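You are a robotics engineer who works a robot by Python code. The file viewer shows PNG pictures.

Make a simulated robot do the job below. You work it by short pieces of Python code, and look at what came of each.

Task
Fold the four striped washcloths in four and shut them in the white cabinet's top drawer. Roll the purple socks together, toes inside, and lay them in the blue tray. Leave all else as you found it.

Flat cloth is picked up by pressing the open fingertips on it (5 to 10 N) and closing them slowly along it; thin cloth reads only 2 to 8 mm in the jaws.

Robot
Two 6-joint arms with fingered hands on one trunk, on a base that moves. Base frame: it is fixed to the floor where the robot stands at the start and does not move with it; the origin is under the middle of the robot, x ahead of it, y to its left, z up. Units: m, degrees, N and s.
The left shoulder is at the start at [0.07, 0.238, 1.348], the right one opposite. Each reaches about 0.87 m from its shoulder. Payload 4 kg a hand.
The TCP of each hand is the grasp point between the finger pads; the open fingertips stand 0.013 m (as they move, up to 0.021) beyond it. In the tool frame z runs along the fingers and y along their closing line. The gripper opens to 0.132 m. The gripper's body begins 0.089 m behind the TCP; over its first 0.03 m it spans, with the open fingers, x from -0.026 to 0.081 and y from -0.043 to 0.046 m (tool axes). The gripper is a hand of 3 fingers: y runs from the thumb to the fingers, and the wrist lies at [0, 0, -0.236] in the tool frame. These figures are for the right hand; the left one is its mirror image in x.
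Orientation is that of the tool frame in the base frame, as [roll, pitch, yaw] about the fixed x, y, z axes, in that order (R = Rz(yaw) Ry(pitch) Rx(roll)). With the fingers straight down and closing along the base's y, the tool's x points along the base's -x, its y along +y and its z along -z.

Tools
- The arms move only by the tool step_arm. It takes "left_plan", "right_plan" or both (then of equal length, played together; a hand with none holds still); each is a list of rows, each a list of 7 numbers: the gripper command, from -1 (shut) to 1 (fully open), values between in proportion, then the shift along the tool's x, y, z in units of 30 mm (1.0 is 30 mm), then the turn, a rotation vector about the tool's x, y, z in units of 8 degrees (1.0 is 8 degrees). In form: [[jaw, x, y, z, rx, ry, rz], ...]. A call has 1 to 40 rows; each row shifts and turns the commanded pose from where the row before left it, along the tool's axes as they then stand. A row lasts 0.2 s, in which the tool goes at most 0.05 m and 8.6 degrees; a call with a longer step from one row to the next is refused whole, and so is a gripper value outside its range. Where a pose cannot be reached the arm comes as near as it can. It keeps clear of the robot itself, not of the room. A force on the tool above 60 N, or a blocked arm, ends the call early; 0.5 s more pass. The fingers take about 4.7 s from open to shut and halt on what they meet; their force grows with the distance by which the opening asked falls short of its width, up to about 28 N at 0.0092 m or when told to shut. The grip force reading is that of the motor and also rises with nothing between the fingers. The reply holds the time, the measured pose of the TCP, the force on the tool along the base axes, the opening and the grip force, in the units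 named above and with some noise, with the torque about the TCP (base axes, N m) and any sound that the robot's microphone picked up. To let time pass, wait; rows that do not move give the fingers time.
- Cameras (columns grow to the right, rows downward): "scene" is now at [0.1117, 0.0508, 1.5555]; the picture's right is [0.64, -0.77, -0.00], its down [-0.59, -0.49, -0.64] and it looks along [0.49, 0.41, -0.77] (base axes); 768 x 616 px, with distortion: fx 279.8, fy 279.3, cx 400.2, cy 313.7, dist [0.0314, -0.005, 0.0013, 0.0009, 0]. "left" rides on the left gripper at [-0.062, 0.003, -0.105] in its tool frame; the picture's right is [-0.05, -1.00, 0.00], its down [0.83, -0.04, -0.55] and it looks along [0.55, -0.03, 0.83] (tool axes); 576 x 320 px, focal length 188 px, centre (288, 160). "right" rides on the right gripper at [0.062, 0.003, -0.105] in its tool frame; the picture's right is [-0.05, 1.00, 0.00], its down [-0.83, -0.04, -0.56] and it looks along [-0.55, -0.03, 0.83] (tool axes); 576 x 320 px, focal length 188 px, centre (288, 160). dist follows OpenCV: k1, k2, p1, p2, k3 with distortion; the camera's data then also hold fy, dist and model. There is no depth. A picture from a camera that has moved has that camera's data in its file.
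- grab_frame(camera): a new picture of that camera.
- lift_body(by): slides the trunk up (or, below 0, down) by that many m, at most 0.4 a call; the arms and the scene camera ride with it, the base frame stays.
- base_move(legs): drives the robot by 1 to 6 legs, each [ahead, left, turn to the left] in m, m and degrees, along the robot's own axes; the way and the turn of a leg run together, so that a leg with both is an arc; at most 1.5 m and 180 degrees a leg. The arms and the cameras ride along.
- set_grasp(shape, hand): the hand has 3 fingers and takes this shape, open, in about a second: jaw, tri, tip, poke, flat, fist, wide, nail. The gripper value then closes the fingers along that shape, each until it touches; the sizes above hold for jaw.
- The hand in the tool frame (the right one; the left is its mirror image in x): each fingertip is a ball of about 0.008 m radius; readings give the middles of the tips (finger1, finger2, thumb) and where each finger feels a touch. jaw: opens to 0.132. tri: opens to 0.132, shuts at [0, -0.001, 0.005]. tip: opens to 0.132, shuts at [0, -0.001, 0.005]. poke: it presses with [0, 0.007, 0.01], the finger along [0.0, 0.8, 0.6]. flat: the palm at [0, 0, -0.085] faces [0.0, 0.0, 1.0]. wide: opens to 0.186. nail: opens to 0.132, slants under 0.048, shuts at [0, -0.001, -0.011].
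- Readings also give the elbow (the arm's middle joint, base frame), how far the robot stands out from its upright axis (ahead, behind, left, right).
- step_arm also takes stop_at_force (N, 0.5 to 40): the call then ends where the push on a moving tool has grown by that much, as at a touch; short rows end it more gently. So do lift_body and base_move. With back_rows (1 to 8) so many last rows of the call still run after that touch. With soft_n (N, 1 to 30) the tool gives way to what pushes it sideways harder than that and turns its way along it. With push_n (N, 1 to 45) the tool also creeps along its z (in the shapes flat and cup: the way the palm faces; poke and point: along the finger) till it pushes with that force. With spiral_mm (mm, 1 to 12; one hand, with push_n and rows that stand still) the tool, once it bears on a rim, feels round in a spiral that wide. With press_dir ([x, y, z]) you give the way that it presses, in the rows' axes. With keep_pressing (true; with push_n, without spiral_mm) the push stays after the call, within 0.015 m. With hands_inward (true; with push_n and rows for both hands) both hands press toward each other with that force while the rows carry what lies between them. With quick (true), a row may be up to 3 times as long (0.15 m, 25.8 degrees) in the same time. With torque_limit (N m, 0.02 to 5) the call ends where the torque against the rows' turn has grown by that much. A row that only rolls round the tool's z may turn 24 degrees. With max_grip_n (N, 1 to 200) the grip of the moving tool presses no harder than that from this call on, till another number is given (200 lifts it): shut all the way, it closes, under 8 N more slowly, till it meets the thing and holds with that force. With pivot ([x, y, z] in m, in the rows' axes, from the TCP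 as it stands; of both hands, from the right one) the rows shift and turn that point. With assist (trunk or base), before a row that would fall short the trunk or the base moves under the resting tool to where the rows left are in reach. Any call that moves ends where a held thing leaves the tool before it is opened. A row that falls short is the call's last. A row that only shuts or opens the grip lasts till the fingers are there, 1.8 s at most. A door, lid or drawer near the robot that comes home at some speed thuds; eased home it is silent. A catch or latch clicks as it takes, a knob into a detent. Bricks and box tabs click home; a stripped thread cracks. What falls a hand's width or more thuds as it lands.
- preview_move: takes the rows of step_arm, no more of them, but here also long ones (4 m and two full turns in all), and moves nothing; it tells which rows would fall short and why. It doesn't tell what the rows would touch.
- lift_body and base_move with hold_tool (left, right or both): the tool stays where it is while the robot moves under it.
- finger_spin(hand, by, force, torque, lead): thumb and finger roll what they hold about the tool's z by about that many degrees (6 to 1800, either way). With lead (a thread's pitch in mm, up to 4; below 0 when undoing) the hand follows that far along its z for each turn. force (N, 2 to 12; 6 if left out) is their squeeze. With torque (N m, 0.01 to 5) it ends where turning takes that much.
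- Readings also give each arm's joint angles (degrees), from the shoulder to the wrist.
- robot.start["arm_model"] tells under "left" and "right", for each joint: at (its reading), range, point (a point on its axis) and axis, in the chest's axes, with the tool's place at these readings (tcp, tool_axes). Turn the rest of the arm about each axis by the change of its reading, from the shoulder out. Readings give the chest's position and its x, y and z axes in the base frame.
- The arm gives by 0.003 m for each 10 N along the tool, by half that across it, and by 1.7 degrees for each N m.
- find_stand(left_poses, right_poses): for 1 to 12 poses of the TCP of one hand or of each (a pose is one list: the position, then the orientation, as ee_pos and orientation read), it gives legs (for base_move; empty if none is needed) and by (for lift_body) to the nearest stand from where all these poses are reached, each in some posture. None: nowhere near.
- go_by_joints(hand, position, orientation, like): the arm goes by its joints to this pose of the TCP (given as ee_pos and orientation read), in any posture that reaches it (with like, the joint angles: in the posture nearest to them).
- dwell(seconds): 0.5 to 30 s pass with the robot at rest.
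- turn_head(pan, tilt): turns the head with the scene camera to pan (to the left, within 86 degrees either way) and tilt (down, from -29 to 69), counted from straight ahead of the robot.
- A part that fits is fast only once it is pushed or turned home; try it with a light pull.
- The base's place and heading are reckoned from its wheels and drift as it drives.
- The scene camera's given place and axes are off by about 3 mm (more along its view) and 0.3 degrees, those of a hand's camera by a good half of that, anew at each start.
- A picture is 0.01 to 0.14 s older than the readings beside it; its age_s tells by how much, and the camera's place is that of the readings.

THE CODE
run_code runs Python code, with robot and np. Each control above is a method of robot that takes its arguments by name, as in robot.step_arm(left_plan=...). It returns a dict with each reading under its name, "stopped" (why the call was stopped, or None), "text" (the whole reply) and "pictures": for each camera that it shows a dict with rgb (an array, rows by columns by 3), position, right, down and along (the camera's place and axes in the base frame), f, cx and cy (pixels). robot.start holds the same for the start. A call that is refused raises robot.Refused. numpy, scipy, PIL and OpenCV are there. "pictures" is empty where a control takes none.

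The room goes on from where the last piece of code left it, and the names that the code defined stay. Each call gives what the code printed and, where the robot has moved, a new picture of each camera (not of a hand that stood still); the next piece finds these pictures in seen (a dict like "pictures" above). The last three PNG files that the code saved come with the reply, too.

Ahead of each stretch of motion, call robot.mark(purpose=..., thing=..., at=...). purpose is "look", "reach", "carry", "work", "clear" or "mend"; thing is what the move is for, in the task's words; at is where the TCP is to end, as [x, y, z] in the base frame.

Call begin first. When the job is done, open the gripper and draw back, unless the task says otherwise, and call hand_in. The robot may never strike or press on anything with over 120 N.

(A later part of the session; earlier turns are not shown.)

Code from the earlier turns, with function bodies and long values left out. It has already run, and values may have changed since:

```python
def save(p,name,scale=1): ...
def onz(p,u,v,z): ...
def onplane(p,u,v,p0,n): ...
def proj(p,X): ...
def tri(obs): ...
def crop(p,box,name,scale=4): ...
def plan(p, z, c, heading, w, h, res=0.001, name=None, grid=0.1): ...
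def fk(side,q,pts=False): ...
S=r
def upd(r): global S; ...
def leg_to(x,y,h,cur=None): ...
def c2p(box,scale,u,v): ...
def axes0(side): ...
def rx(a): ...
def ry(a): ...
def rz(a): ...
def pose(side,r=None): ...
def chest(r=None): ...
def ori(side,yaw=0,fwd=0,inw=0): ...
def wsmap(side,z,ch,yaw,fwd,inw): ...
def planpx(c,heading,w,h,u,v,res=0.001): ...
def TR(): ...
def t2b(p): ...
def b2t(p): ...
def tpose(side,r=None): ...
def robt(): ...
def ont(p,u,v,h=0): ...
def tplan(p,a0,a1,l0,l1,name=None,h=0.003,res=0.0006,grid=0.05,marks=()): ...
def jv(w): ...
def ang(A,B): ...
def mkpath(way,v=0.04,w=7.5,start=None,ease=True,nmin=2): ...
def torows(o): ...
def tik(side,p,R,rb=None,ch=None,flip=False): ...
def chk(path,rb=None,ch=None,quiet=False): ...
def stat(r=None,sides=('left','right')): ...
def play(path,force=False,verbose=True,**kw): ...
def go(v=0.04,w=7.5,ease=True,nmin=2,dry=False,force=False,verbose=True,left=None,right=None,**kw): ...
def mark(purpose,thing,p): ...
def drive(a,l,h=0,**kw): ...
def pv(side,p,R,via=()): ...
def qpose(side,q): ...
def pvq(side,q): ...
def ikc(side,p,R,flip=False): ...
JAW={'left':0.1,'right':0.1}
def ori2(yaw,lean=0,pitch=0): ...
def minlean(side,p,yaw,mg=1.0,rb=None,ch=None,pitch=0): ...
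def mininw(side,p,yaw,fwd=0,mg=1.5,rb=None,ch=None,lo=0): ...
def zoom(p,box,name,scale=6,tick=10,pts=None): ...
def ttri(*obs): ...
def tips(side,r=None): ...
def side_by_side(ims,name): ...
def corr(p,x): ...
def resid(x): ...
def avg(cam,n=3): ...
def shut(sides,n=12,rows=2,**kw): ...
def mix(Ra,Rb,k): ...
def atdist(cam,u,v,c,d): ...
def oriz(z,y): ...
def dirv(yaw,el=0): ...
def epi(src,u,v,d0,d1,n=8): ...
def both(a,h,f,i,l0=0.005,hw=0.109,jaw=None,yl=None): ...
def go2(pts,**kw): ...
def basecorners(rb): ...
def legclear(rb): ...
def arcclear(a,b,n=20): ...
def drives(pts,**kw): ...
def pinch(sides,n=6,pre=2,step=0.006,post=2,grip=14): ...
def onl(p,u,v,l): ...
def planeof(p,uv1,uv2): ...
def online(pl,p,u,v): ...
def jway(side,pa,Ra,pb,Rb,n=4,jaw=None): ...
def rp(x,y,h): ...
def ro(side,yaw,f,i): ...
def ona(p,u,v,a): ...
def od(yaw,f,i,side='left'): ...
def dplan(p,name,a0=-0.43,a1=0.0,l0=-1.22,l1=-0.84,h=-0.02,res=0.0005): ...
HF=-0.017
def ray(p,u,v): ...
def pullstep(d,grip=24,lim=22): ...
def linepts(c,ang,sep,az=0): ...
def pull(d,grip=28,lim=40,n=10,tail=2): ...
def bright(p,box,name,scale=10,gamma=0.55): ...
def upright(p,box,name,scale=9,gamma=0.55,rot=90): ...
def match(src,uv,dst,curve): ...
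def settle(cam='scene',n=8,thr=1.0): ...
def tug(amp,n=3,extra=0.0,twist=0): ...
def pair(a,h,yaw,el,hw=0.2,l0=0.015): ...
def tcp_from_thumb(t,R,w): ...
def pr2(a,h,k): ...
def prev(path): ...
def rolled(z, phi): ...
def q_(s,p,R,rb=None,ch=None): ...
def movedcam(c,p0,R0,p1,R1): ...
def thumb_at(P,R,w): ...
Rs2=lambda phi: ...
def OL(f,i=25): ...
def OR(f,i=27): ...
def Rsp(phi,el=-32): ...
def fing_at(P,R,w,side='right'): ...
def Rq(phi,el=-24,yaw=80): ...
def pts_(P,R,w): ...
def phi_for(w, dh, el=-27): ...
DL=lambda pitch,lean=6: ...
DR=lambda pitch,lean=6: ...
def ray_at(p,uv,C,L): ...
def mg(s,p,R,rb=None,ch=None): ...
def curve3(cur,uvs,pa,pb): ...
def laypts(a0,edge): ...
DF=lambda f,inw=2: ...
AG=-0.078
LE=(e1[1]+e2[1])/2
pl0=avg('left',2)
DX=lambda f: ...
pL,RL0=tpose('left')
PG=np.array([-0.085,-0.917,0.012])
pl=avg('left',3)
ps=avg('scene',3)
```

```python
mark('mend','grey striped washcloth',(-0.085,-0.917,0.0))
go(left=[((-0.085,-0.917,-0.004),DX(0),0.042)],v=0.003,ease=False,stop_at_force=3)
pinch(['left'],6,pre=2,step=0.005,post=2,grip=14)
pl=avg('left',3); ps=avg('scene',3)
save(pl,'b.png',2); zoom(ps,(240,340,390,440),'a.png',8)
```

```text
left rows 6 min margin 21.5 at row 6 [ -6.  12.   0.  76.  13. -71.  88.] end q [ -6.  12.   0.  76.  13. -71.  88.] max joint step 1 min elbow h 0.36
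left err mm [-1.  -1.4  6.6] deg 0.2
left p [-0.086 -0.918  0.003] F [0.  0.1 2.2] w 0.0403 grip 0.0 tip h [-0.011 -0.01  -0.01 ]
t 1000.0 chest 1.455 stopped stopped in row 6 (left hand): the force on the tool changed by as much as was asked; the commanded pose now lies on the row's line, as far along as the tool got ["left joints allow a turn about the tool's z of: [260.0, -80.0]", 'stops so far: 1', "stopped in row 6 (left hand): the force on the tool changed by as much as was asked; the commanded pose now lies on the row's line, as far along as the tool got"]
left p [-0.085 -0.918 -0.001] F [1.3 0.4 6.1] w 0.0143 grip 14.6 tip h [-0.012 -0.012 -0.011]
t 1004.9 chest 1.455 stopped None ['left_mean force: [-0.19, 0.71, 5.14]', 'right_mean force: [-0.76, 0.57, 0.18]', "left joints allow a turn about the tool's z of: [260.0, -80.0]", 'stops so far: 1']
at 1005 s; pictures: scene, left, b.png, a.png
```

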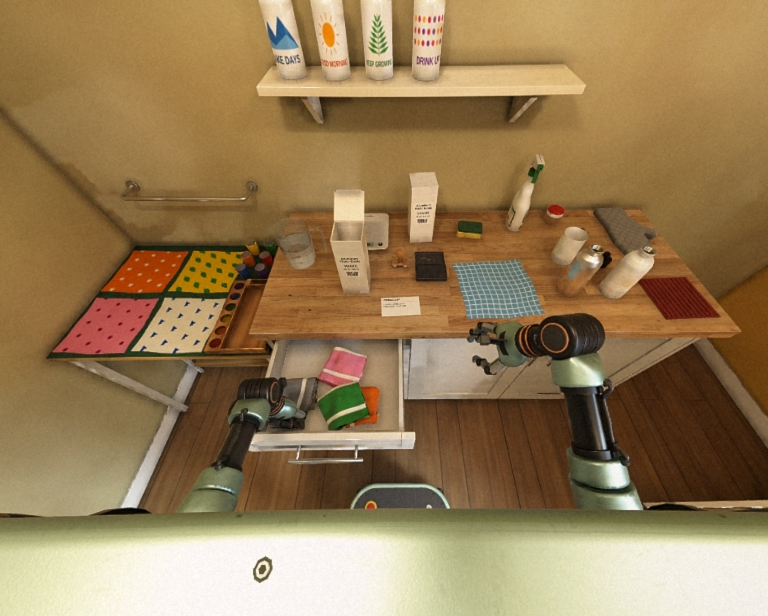

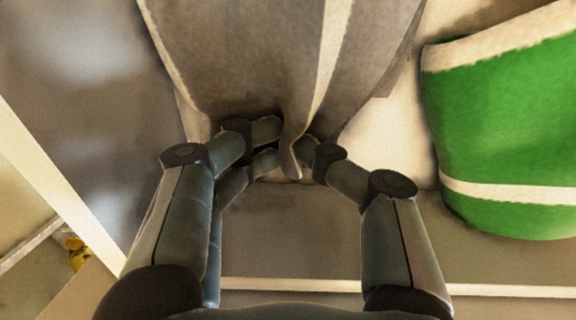

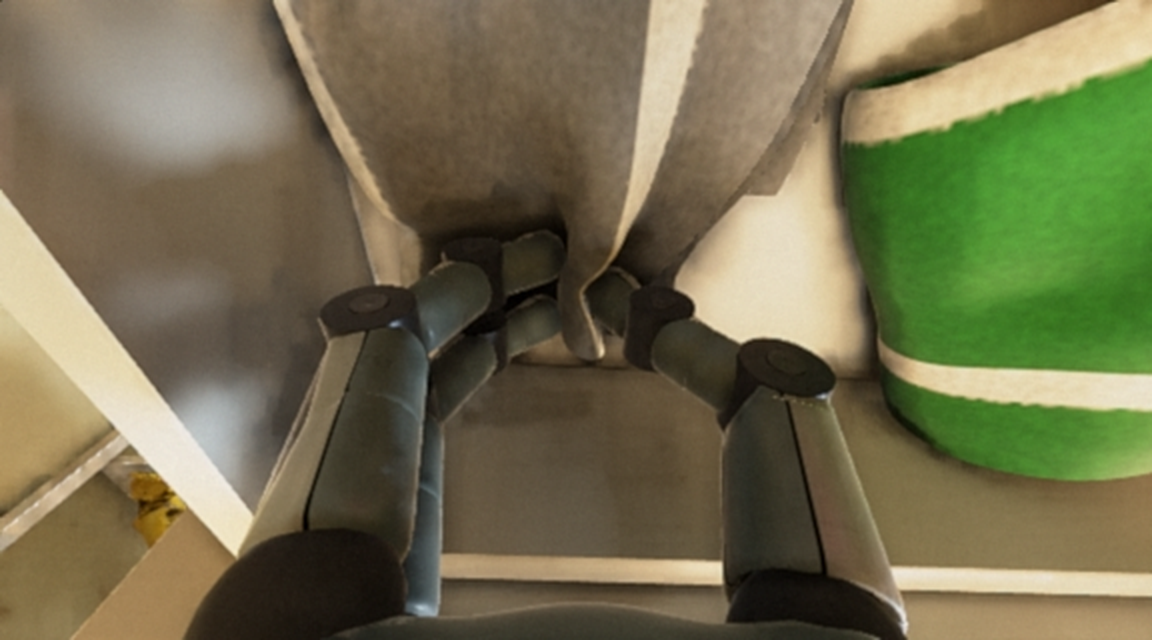

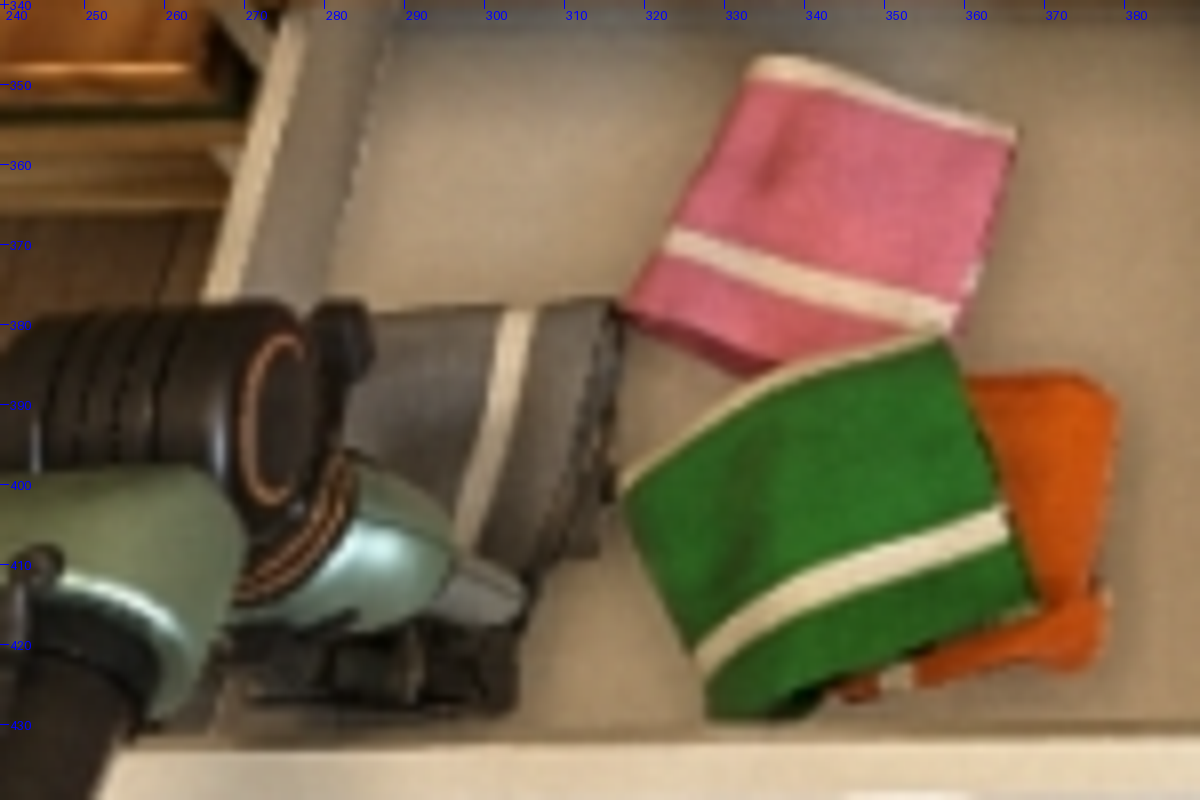

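```python
mark('mend','grey striped washcloth',(-0.083,-1.095,0.078))
go(left=[((-0.085,-0.924,0.03),DX(0),None),((-0.085,-0.955,0.072),DX(0),None),((-0.085,-1.01,0.102),DX(3),None),((-0.085,-1.06,0.102),DX(7),None),((-0.085,-1.095,0.078),DX(12),None)],v=0.014)
pl=avg('left',3); ps=avg('scene',3)
save(pl,'b.png',2); zoom(ps,(240,330,390,440),'a.png',8)
```

```text
left rows 20 min margin 20.5 at row 20 [ 15.  11.   0.  67.  12. -70.  86.] end q [ 15.  11.   0.  67.  12. -70.  86.] max joint step 3 min elbow h 0.36
left err mm [-0.7  0.9 -2.8] deg 0.2
left p [-0.086 -1.094  0.075] F [-0.   0.6  0.1] w 0.0115 grip 14.2 tip h [0.065 0.061 0.066]
t 1009.4 chest 1.455 stopped None ["left joints allow a turn about the tool's z of: [250.0, -80.0]", 'stops so far: 1']
at 1009 s; pictures: scene, left, b.png, a.png
```

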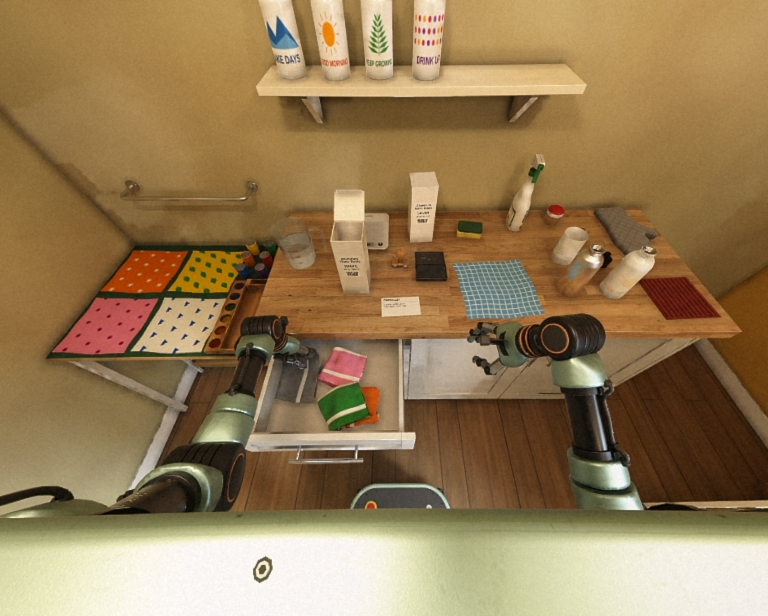

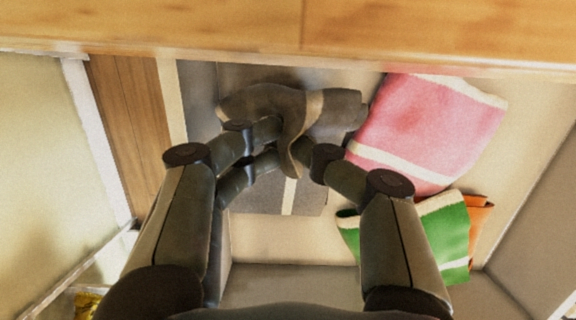

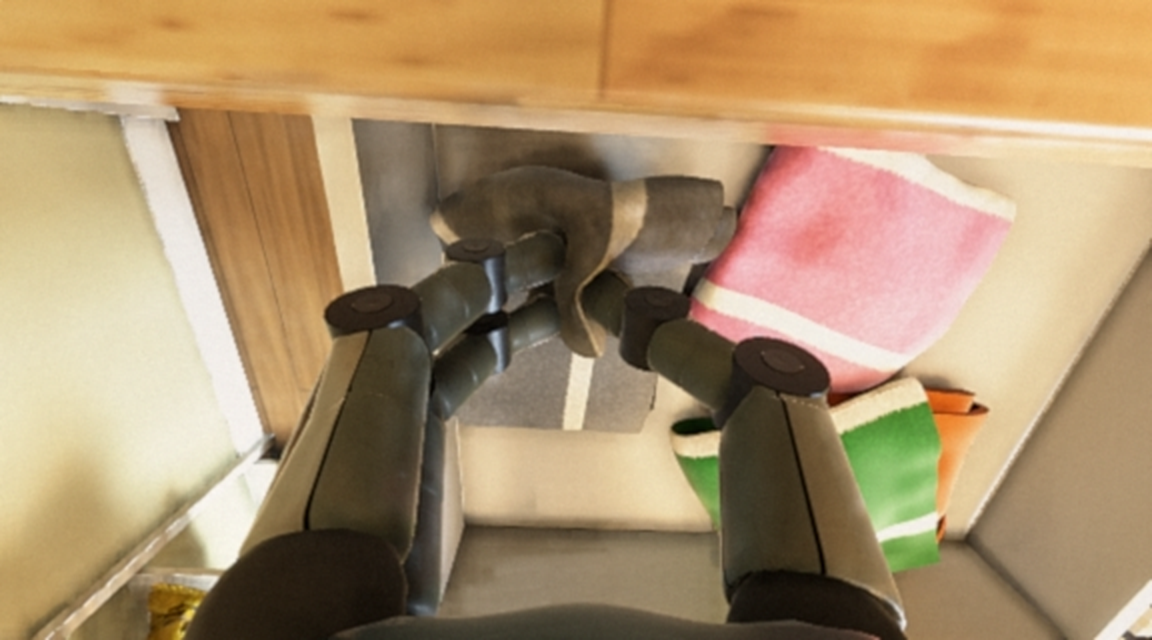

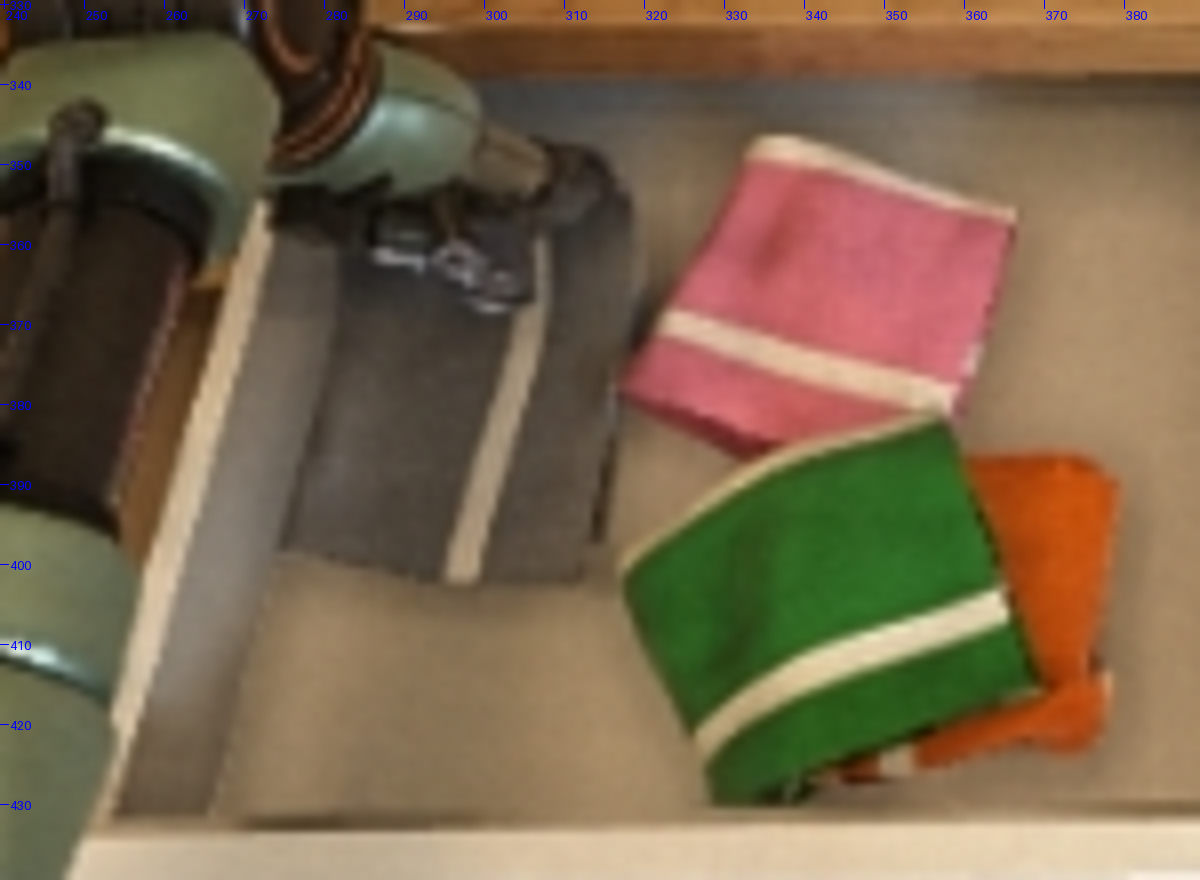

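```python
E=[ont(pl,321,216,-0.009),ont(pl,231,213,-0.009),ont(ps,312,402,-0.009),ont(ps,297,402.5,-0.009),ont(ps,275,398,-0.009),ont(ps,315,397,-0.013)]
print(np.round(E,3))
LE=np.mean([E[0][1],E[1][1],E[2][1],E[3][1]])-0.003; print(LE)
mark('mend','grey striped washcloth',(-0.087,LE-0.024,0.016))
go(left=[((-0.086,LE-0.075,0.062),DX(6),None),((-0.087,LE-0.038,0.037),DX(2),None),((-0.087,LE-0.025,0.017),DX(0),None)],v=0.011)
pl=avg('left',3); ps=avg('scene',3)
save(pl,'b.png',2); zoom(ps,(240,330,390,440),'a.png',8)
```

```text
[[-0.135 -0.977 -0.009]
 [-0.019 -0.976 -0.009]
 [-0.136 -0.971 -0.009]
 [-0.09  -0.97  -0.009]
 [-0.017 -0.985 -0.009]
 [-0.142 -0.988 -0.013]]
-0.9762968251101491
left rows 13 min margin 19.8 at row 13 [  9.  11.   0.  64.  11. -73.  86.] end q [  9.  11.   0.  64.  11. -73.  86.] max joint step 2 min elbow h 0.37
left err mm [ 0.3 -0.4  0.4] deg 0.1
left p [-0.087 -1.002  0.017] F [ 0.5 -0.7  1.2] w 0.0115 grip 14.3 tip h [0.004 0.005 0.008]
t 1012.3 chest 1.455 stopped None ["left joints allow a turn about the tool's z of: [250.0, -80.0]", 'stops so far: 1']
at 1012 s; pictures: scene, left, b.png, a.png
```

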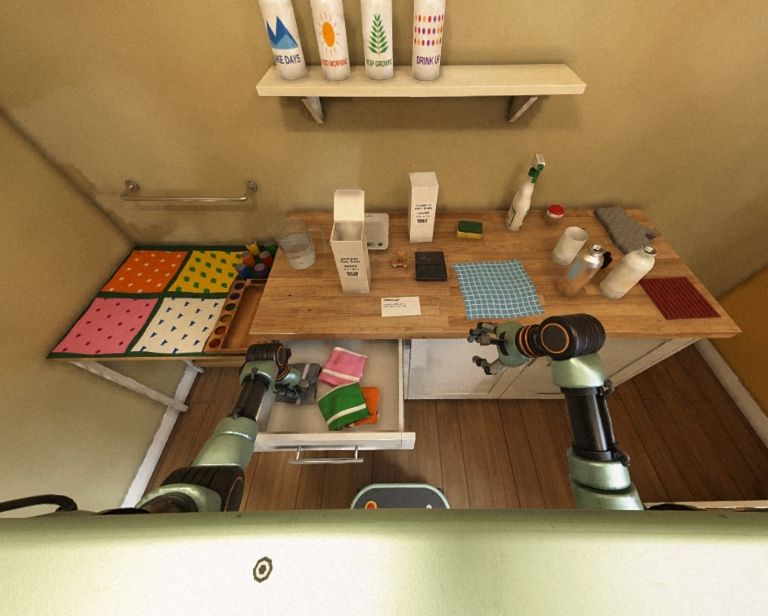

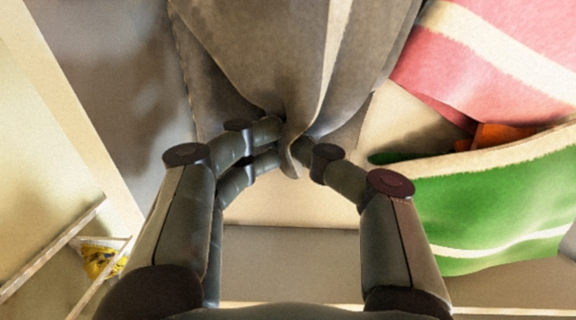

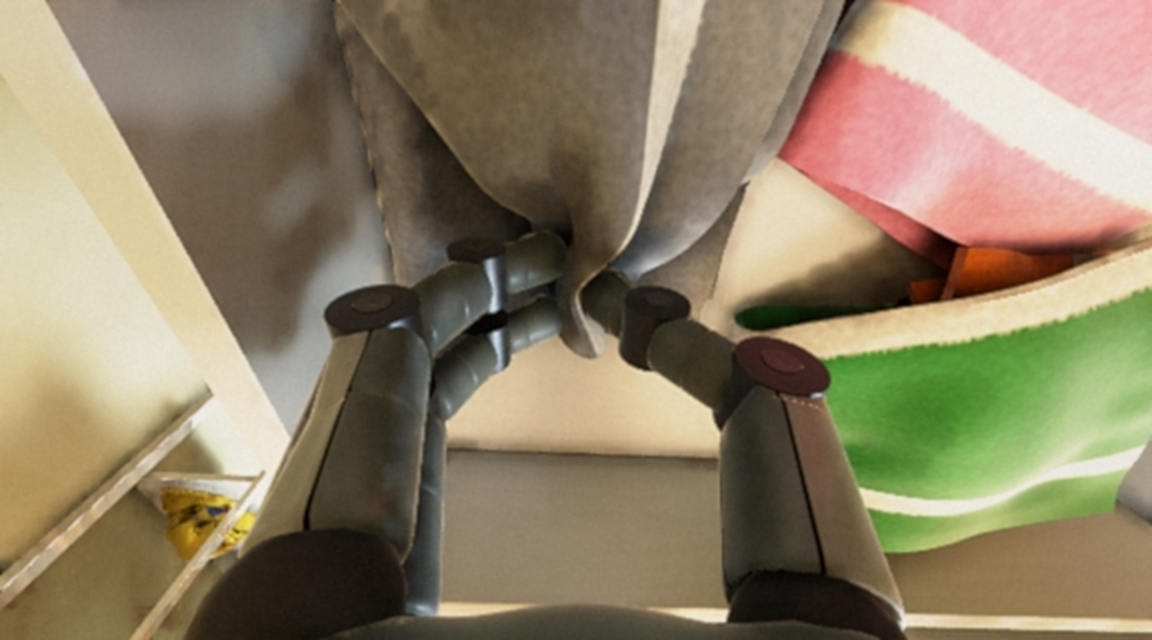

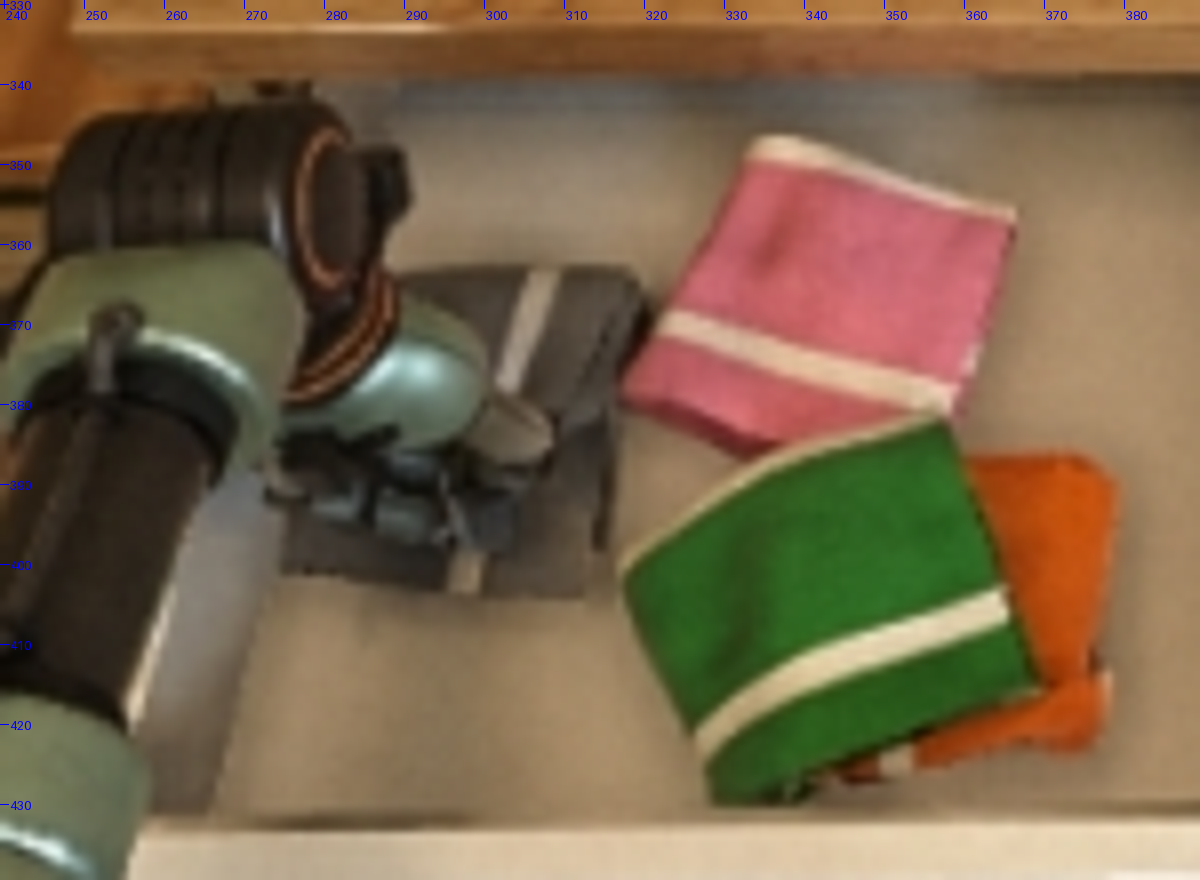

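```python
mark('mend','grey striped washcloth',(-0.087,-1.006,0.046))
go(left=[((-0.087,-1.006,0.046),DX(0),None)],v=0.01,verbose=False)
pl=avg('left',3); ps=avg('scene',3)
save(pl,'b.png',2); zoom(ps,(255,345,335,415),'a.png',13,5)
```

```text
at 1014 s; pictures: scene, left, b.png, a.png
```

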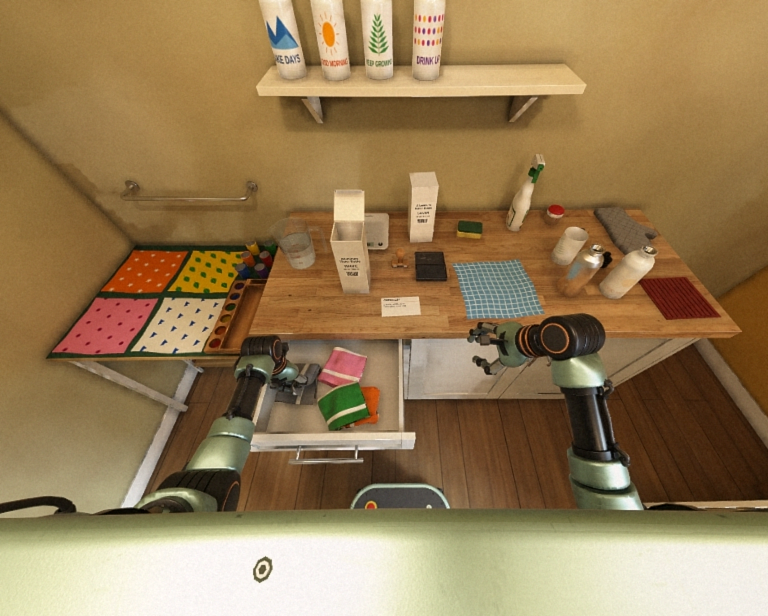

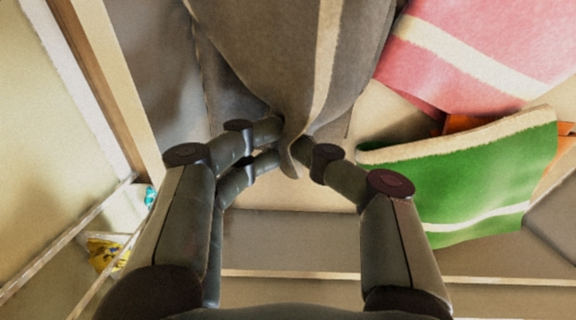

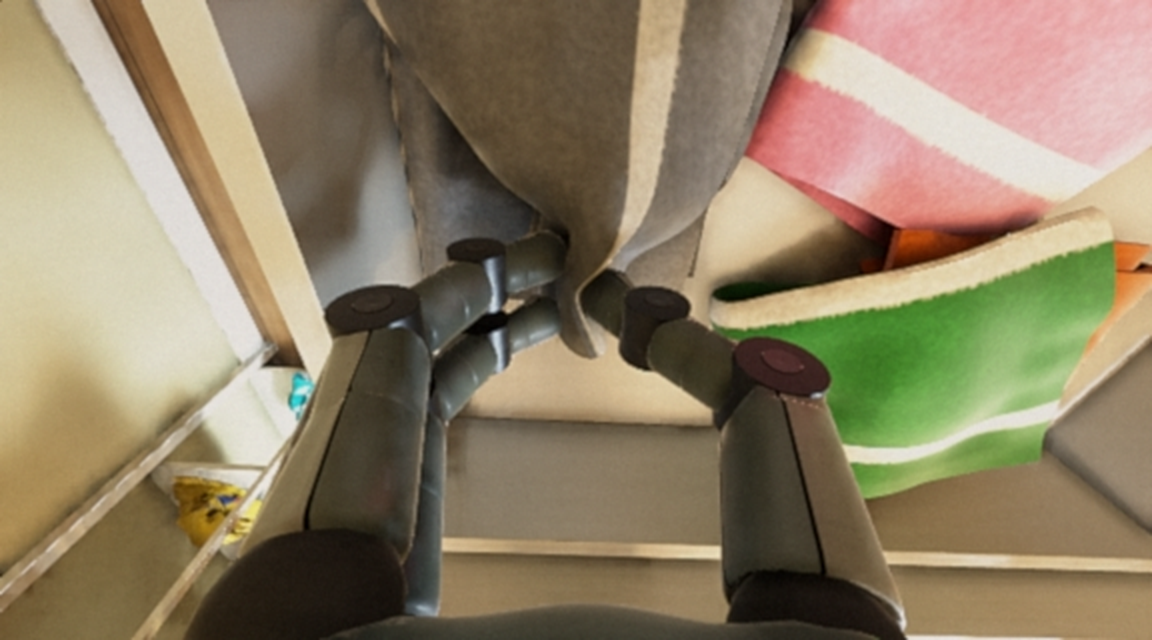

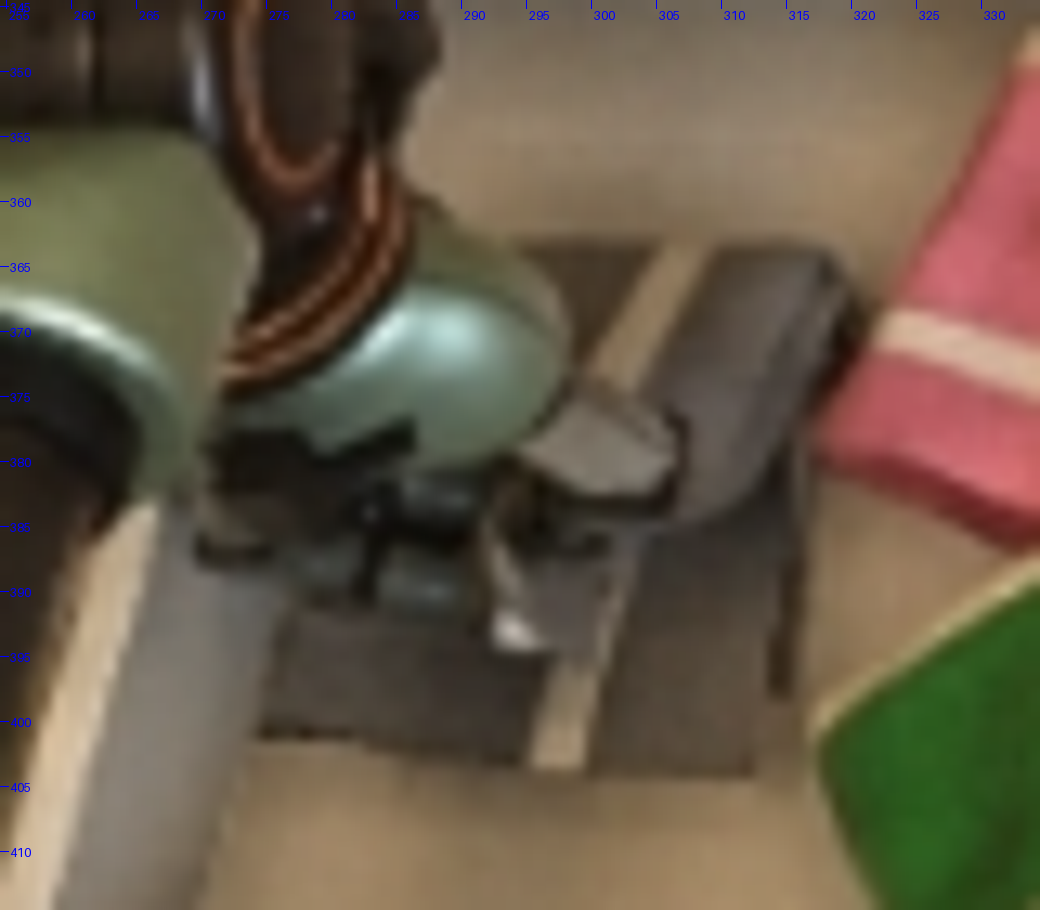

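```python
mark('clear','grey striped washcloth',(-0.087,-1.004,0.05))
JAW['left']=0.012
go(left=[((-0.087,-1.004,0.05),DX(0),0.042)],v=0.01,verbose=False)
pl=avg('left',3); ps=avg('scene',3)
save(pl,'b.png',2); zoom(ps,(255,345,335,415),'a.png',13,5)
```

```text
at 1016 s; pictures: scene, left, b.png, a.png
```

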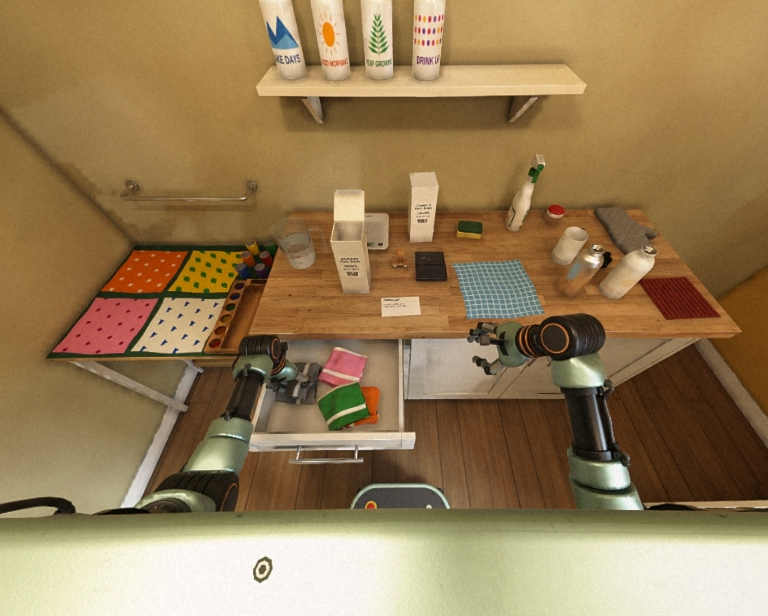

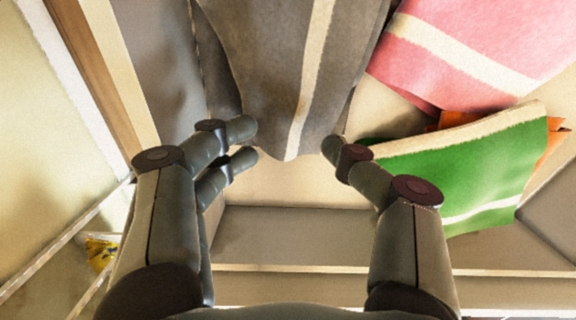

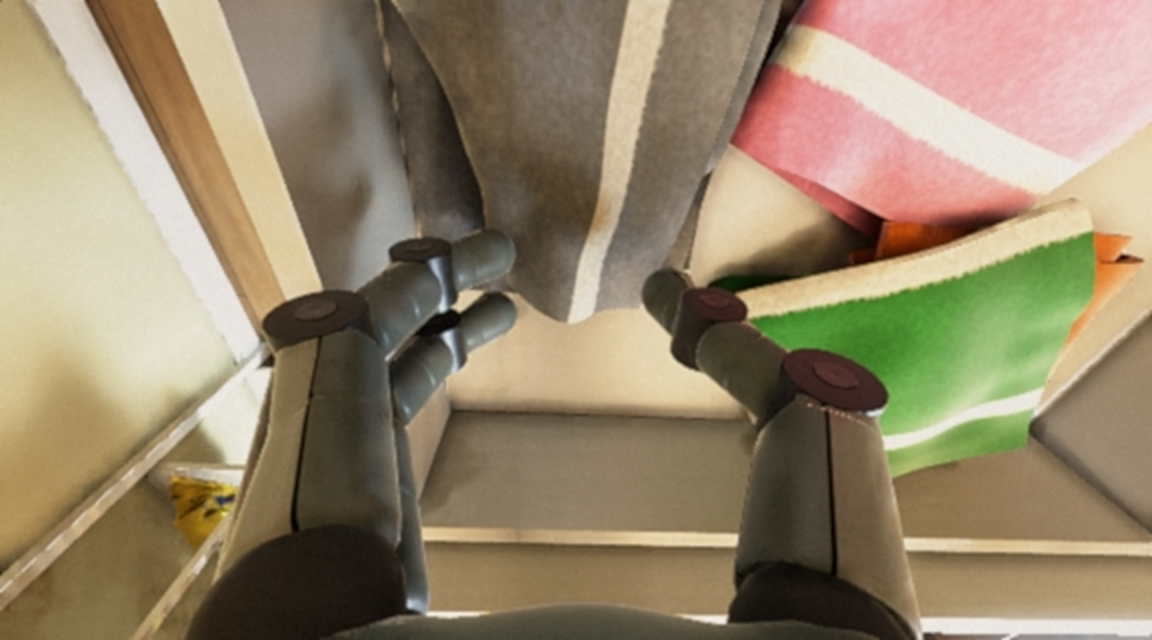

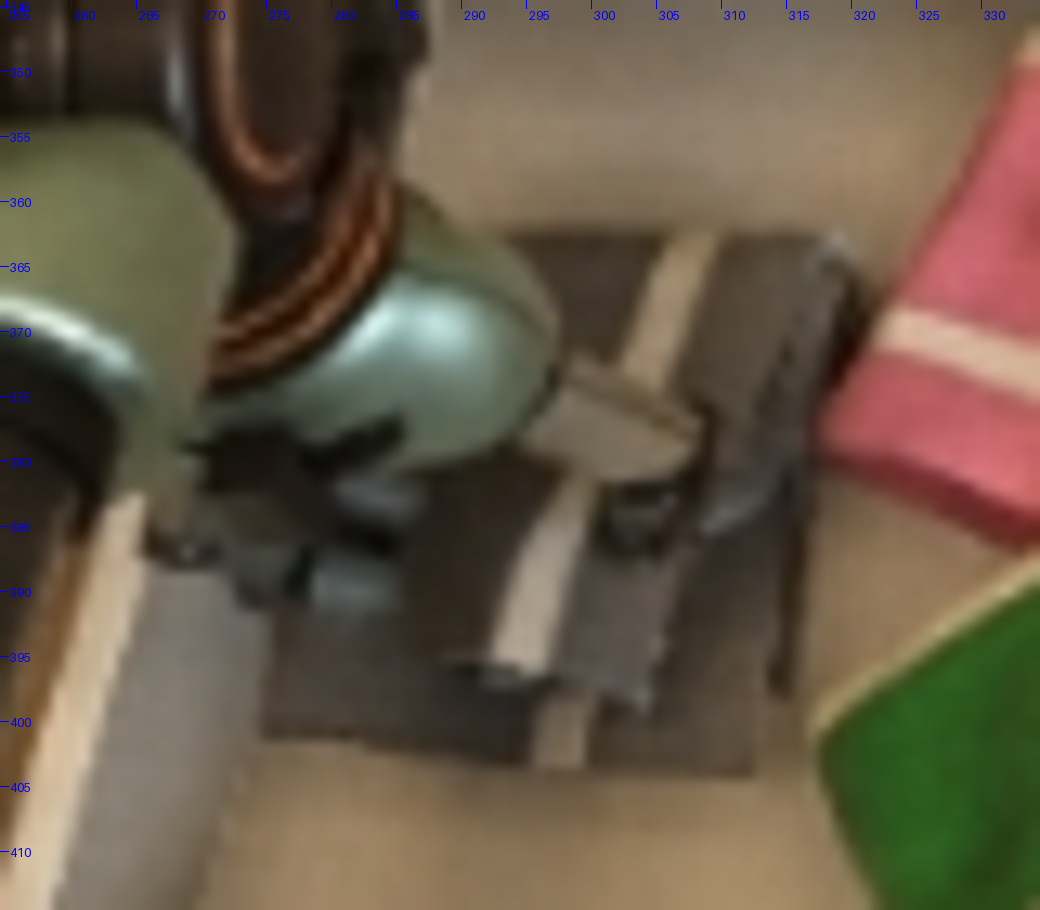

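```python
mark('clear','grey striped washcloth',(-0.075,-0.93,0.11))
go(left=[((-0.085,-0.99,0.09),DX(4),0.042),((-0.075,-0.945,0.115),DX(14),0.042)],v=0.018,verbose=False)
pl=avg('left',4); ps=avg('scene',5)
zoom(pl,(180,0,420,180),'b.png',5); zoom(ps,(255,345,335,415),'a.png',13,5)
```

```text
at 1018 s; pictures: scene, left, b.png, a.png
```

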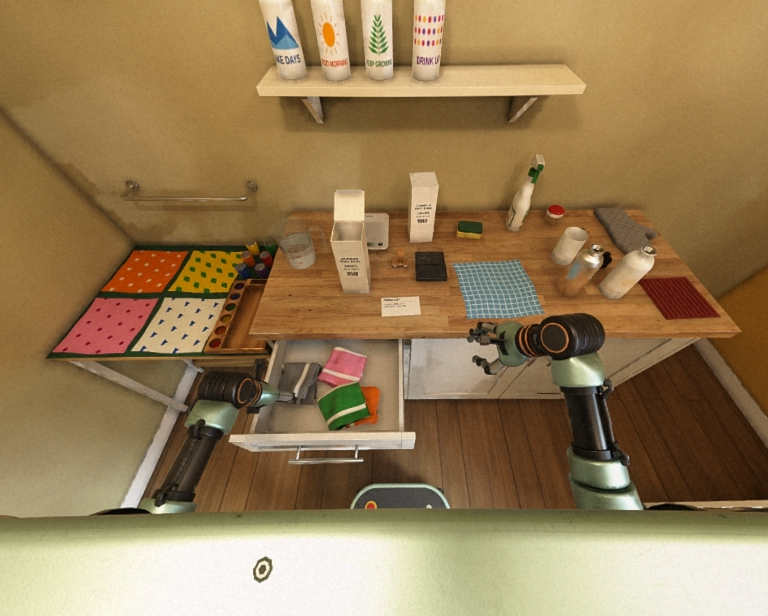

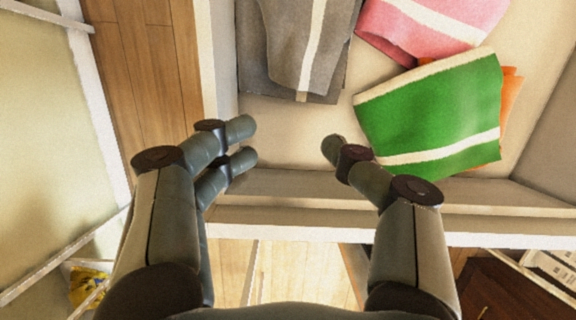

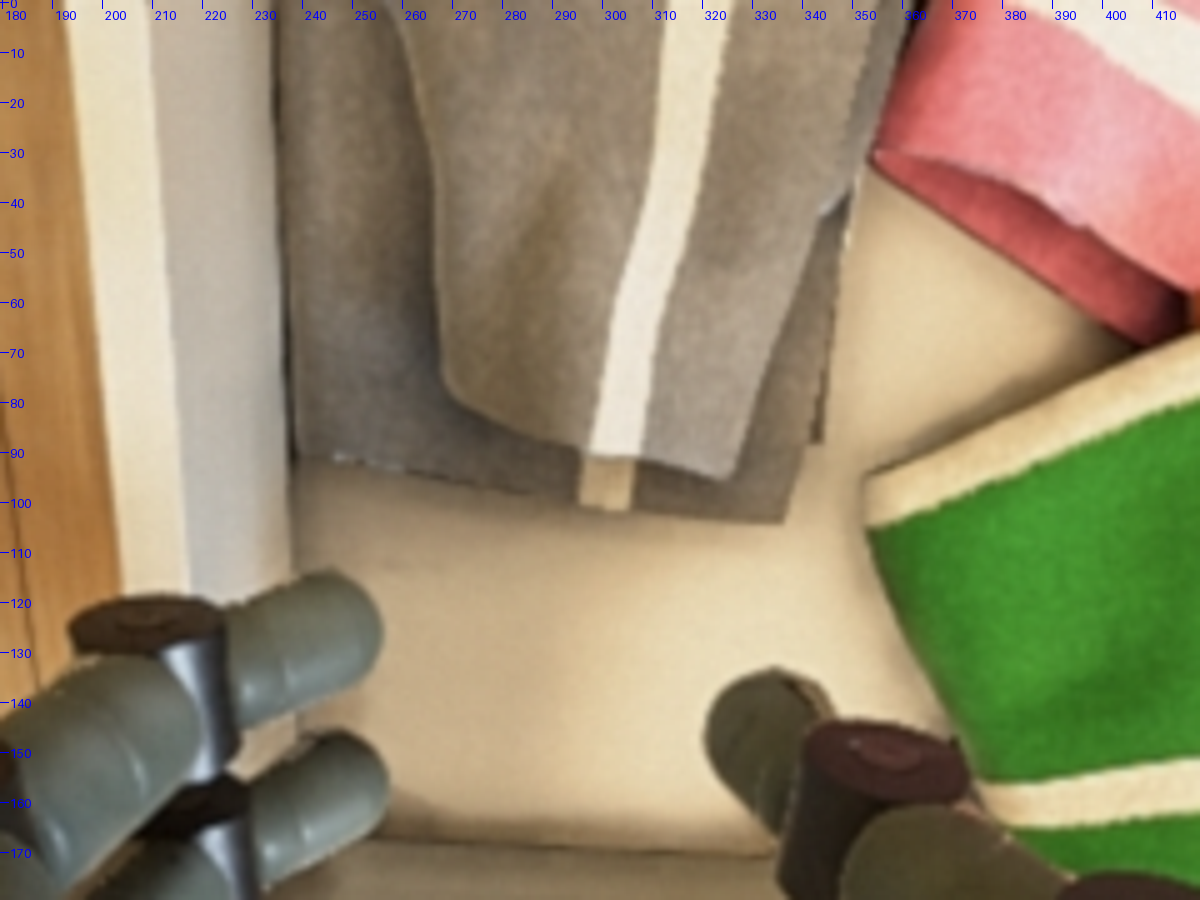

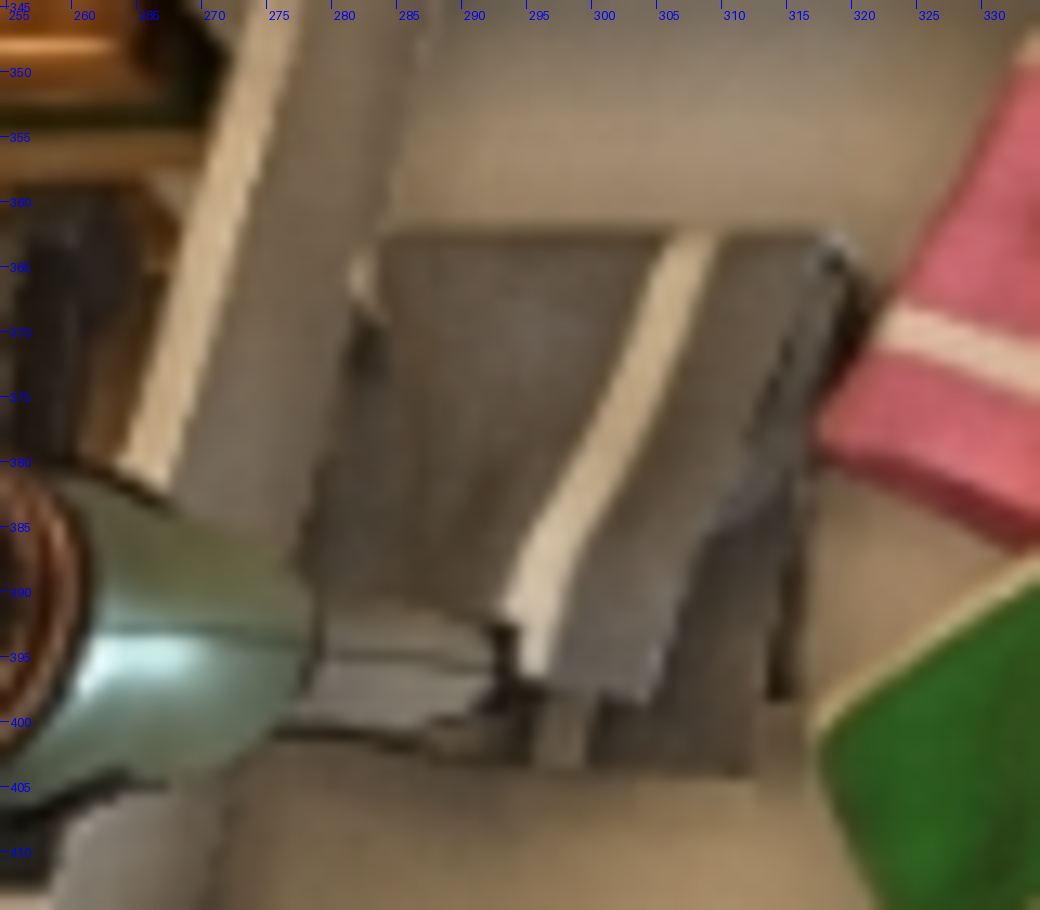

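```python
print('stripe end',ttri((ps,295.5,396.5),(pl,302.5,90.5)))
print('R corner',ttri((ps,304,398.5),(pl,325,95)))
print('lower stripe end',ttri((ps,297.5,403.5),(pl,301,101.5)))
print('lower R corner',ttri((ps,312.5,404),(pl,336,104)))
for h in [0.01,0.02,0.03]: print(h,ont(pl,269,78,h).round(3),ont(pl,285,87,h).round(3))
print(tips('left'))
```

```text
stripe end (array([-0.09 , -0.981,  0.014]), array([0.3, 0.7]))
R corner (array([-0.115, -0.977,  0.008]), array([0.5, 1.4]))
lower stripe end (array([-0.091, -0.969, -0.013]), array([0.4, 0.8]))
lower R corner (array([-0.136, -0.968, -0.018]), array([0.3, 0.6]))
0.01 [-0.053 -0.993  0.01 ] [-0.071 -0.985  0.01 ]
0.02 [-0.054 -0.992  0.02 ] [-0.071 -0.984  0.02 ]
0.03 [-0.055 -0.992  0.03 ] [-0.071 -0.984  0.03 ]
[[-0.047 -0.958  0.114]
 [-0.047 -0.935  0.108]
 [-0.105 -0.947  0.111]]
at 1018 s; pictures: none, as the robot has not moved
```

```python
R32=DF(32,0); w=0.036
pL,RL0=tpose('left')
mark('mend','grey striped washcloth',thumb_at((-0.088,-0.993,0.002),R32,w))
go(left=[(thumb_at((-0.085,-0.95,0.06),R32,w),mix(RL0,R32,0.9),w),(thumb_at((-0.088,-0.96,0.008),R32,w),R32,w),(thumb_at((-0.088,-0.972,0.001),R32,w),R32,w),(thumb_at((-0.088,-0.993,0.002),R32,w),R32,w)],v=[0.02,0.014,0.007,0.006])
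pl=avg('left',3); ps=avg('scene',3)
save(pl,'b.png',2); zoom(ps,(255,345,335,415),'a.png',13,5)
```

```text
left rows 23 min margin 21.2 at row 23 [-10.  12.   0.  78.  14. -36.  -3.] end q [-10.  12.   0.  78.  14. -36.  -3.] max joint step 8 min elbow h 0.36
left err mm [ 0.4  0.1 -0.2] deg 0.3
left p [-0.088 -1.014  0.019] F [-0.3  1.   0.9] w 0.0353 grip 0.0 tip h [ 0.021  0.021 -0.007]
t 1023.3 chest 1.455 stopped None ["left joints allow a turn about the tool's z of: [170.0, -170.0]", 'stops so far: 1']
at 1023 s; pictures: scene, left, b.png, a.png
```

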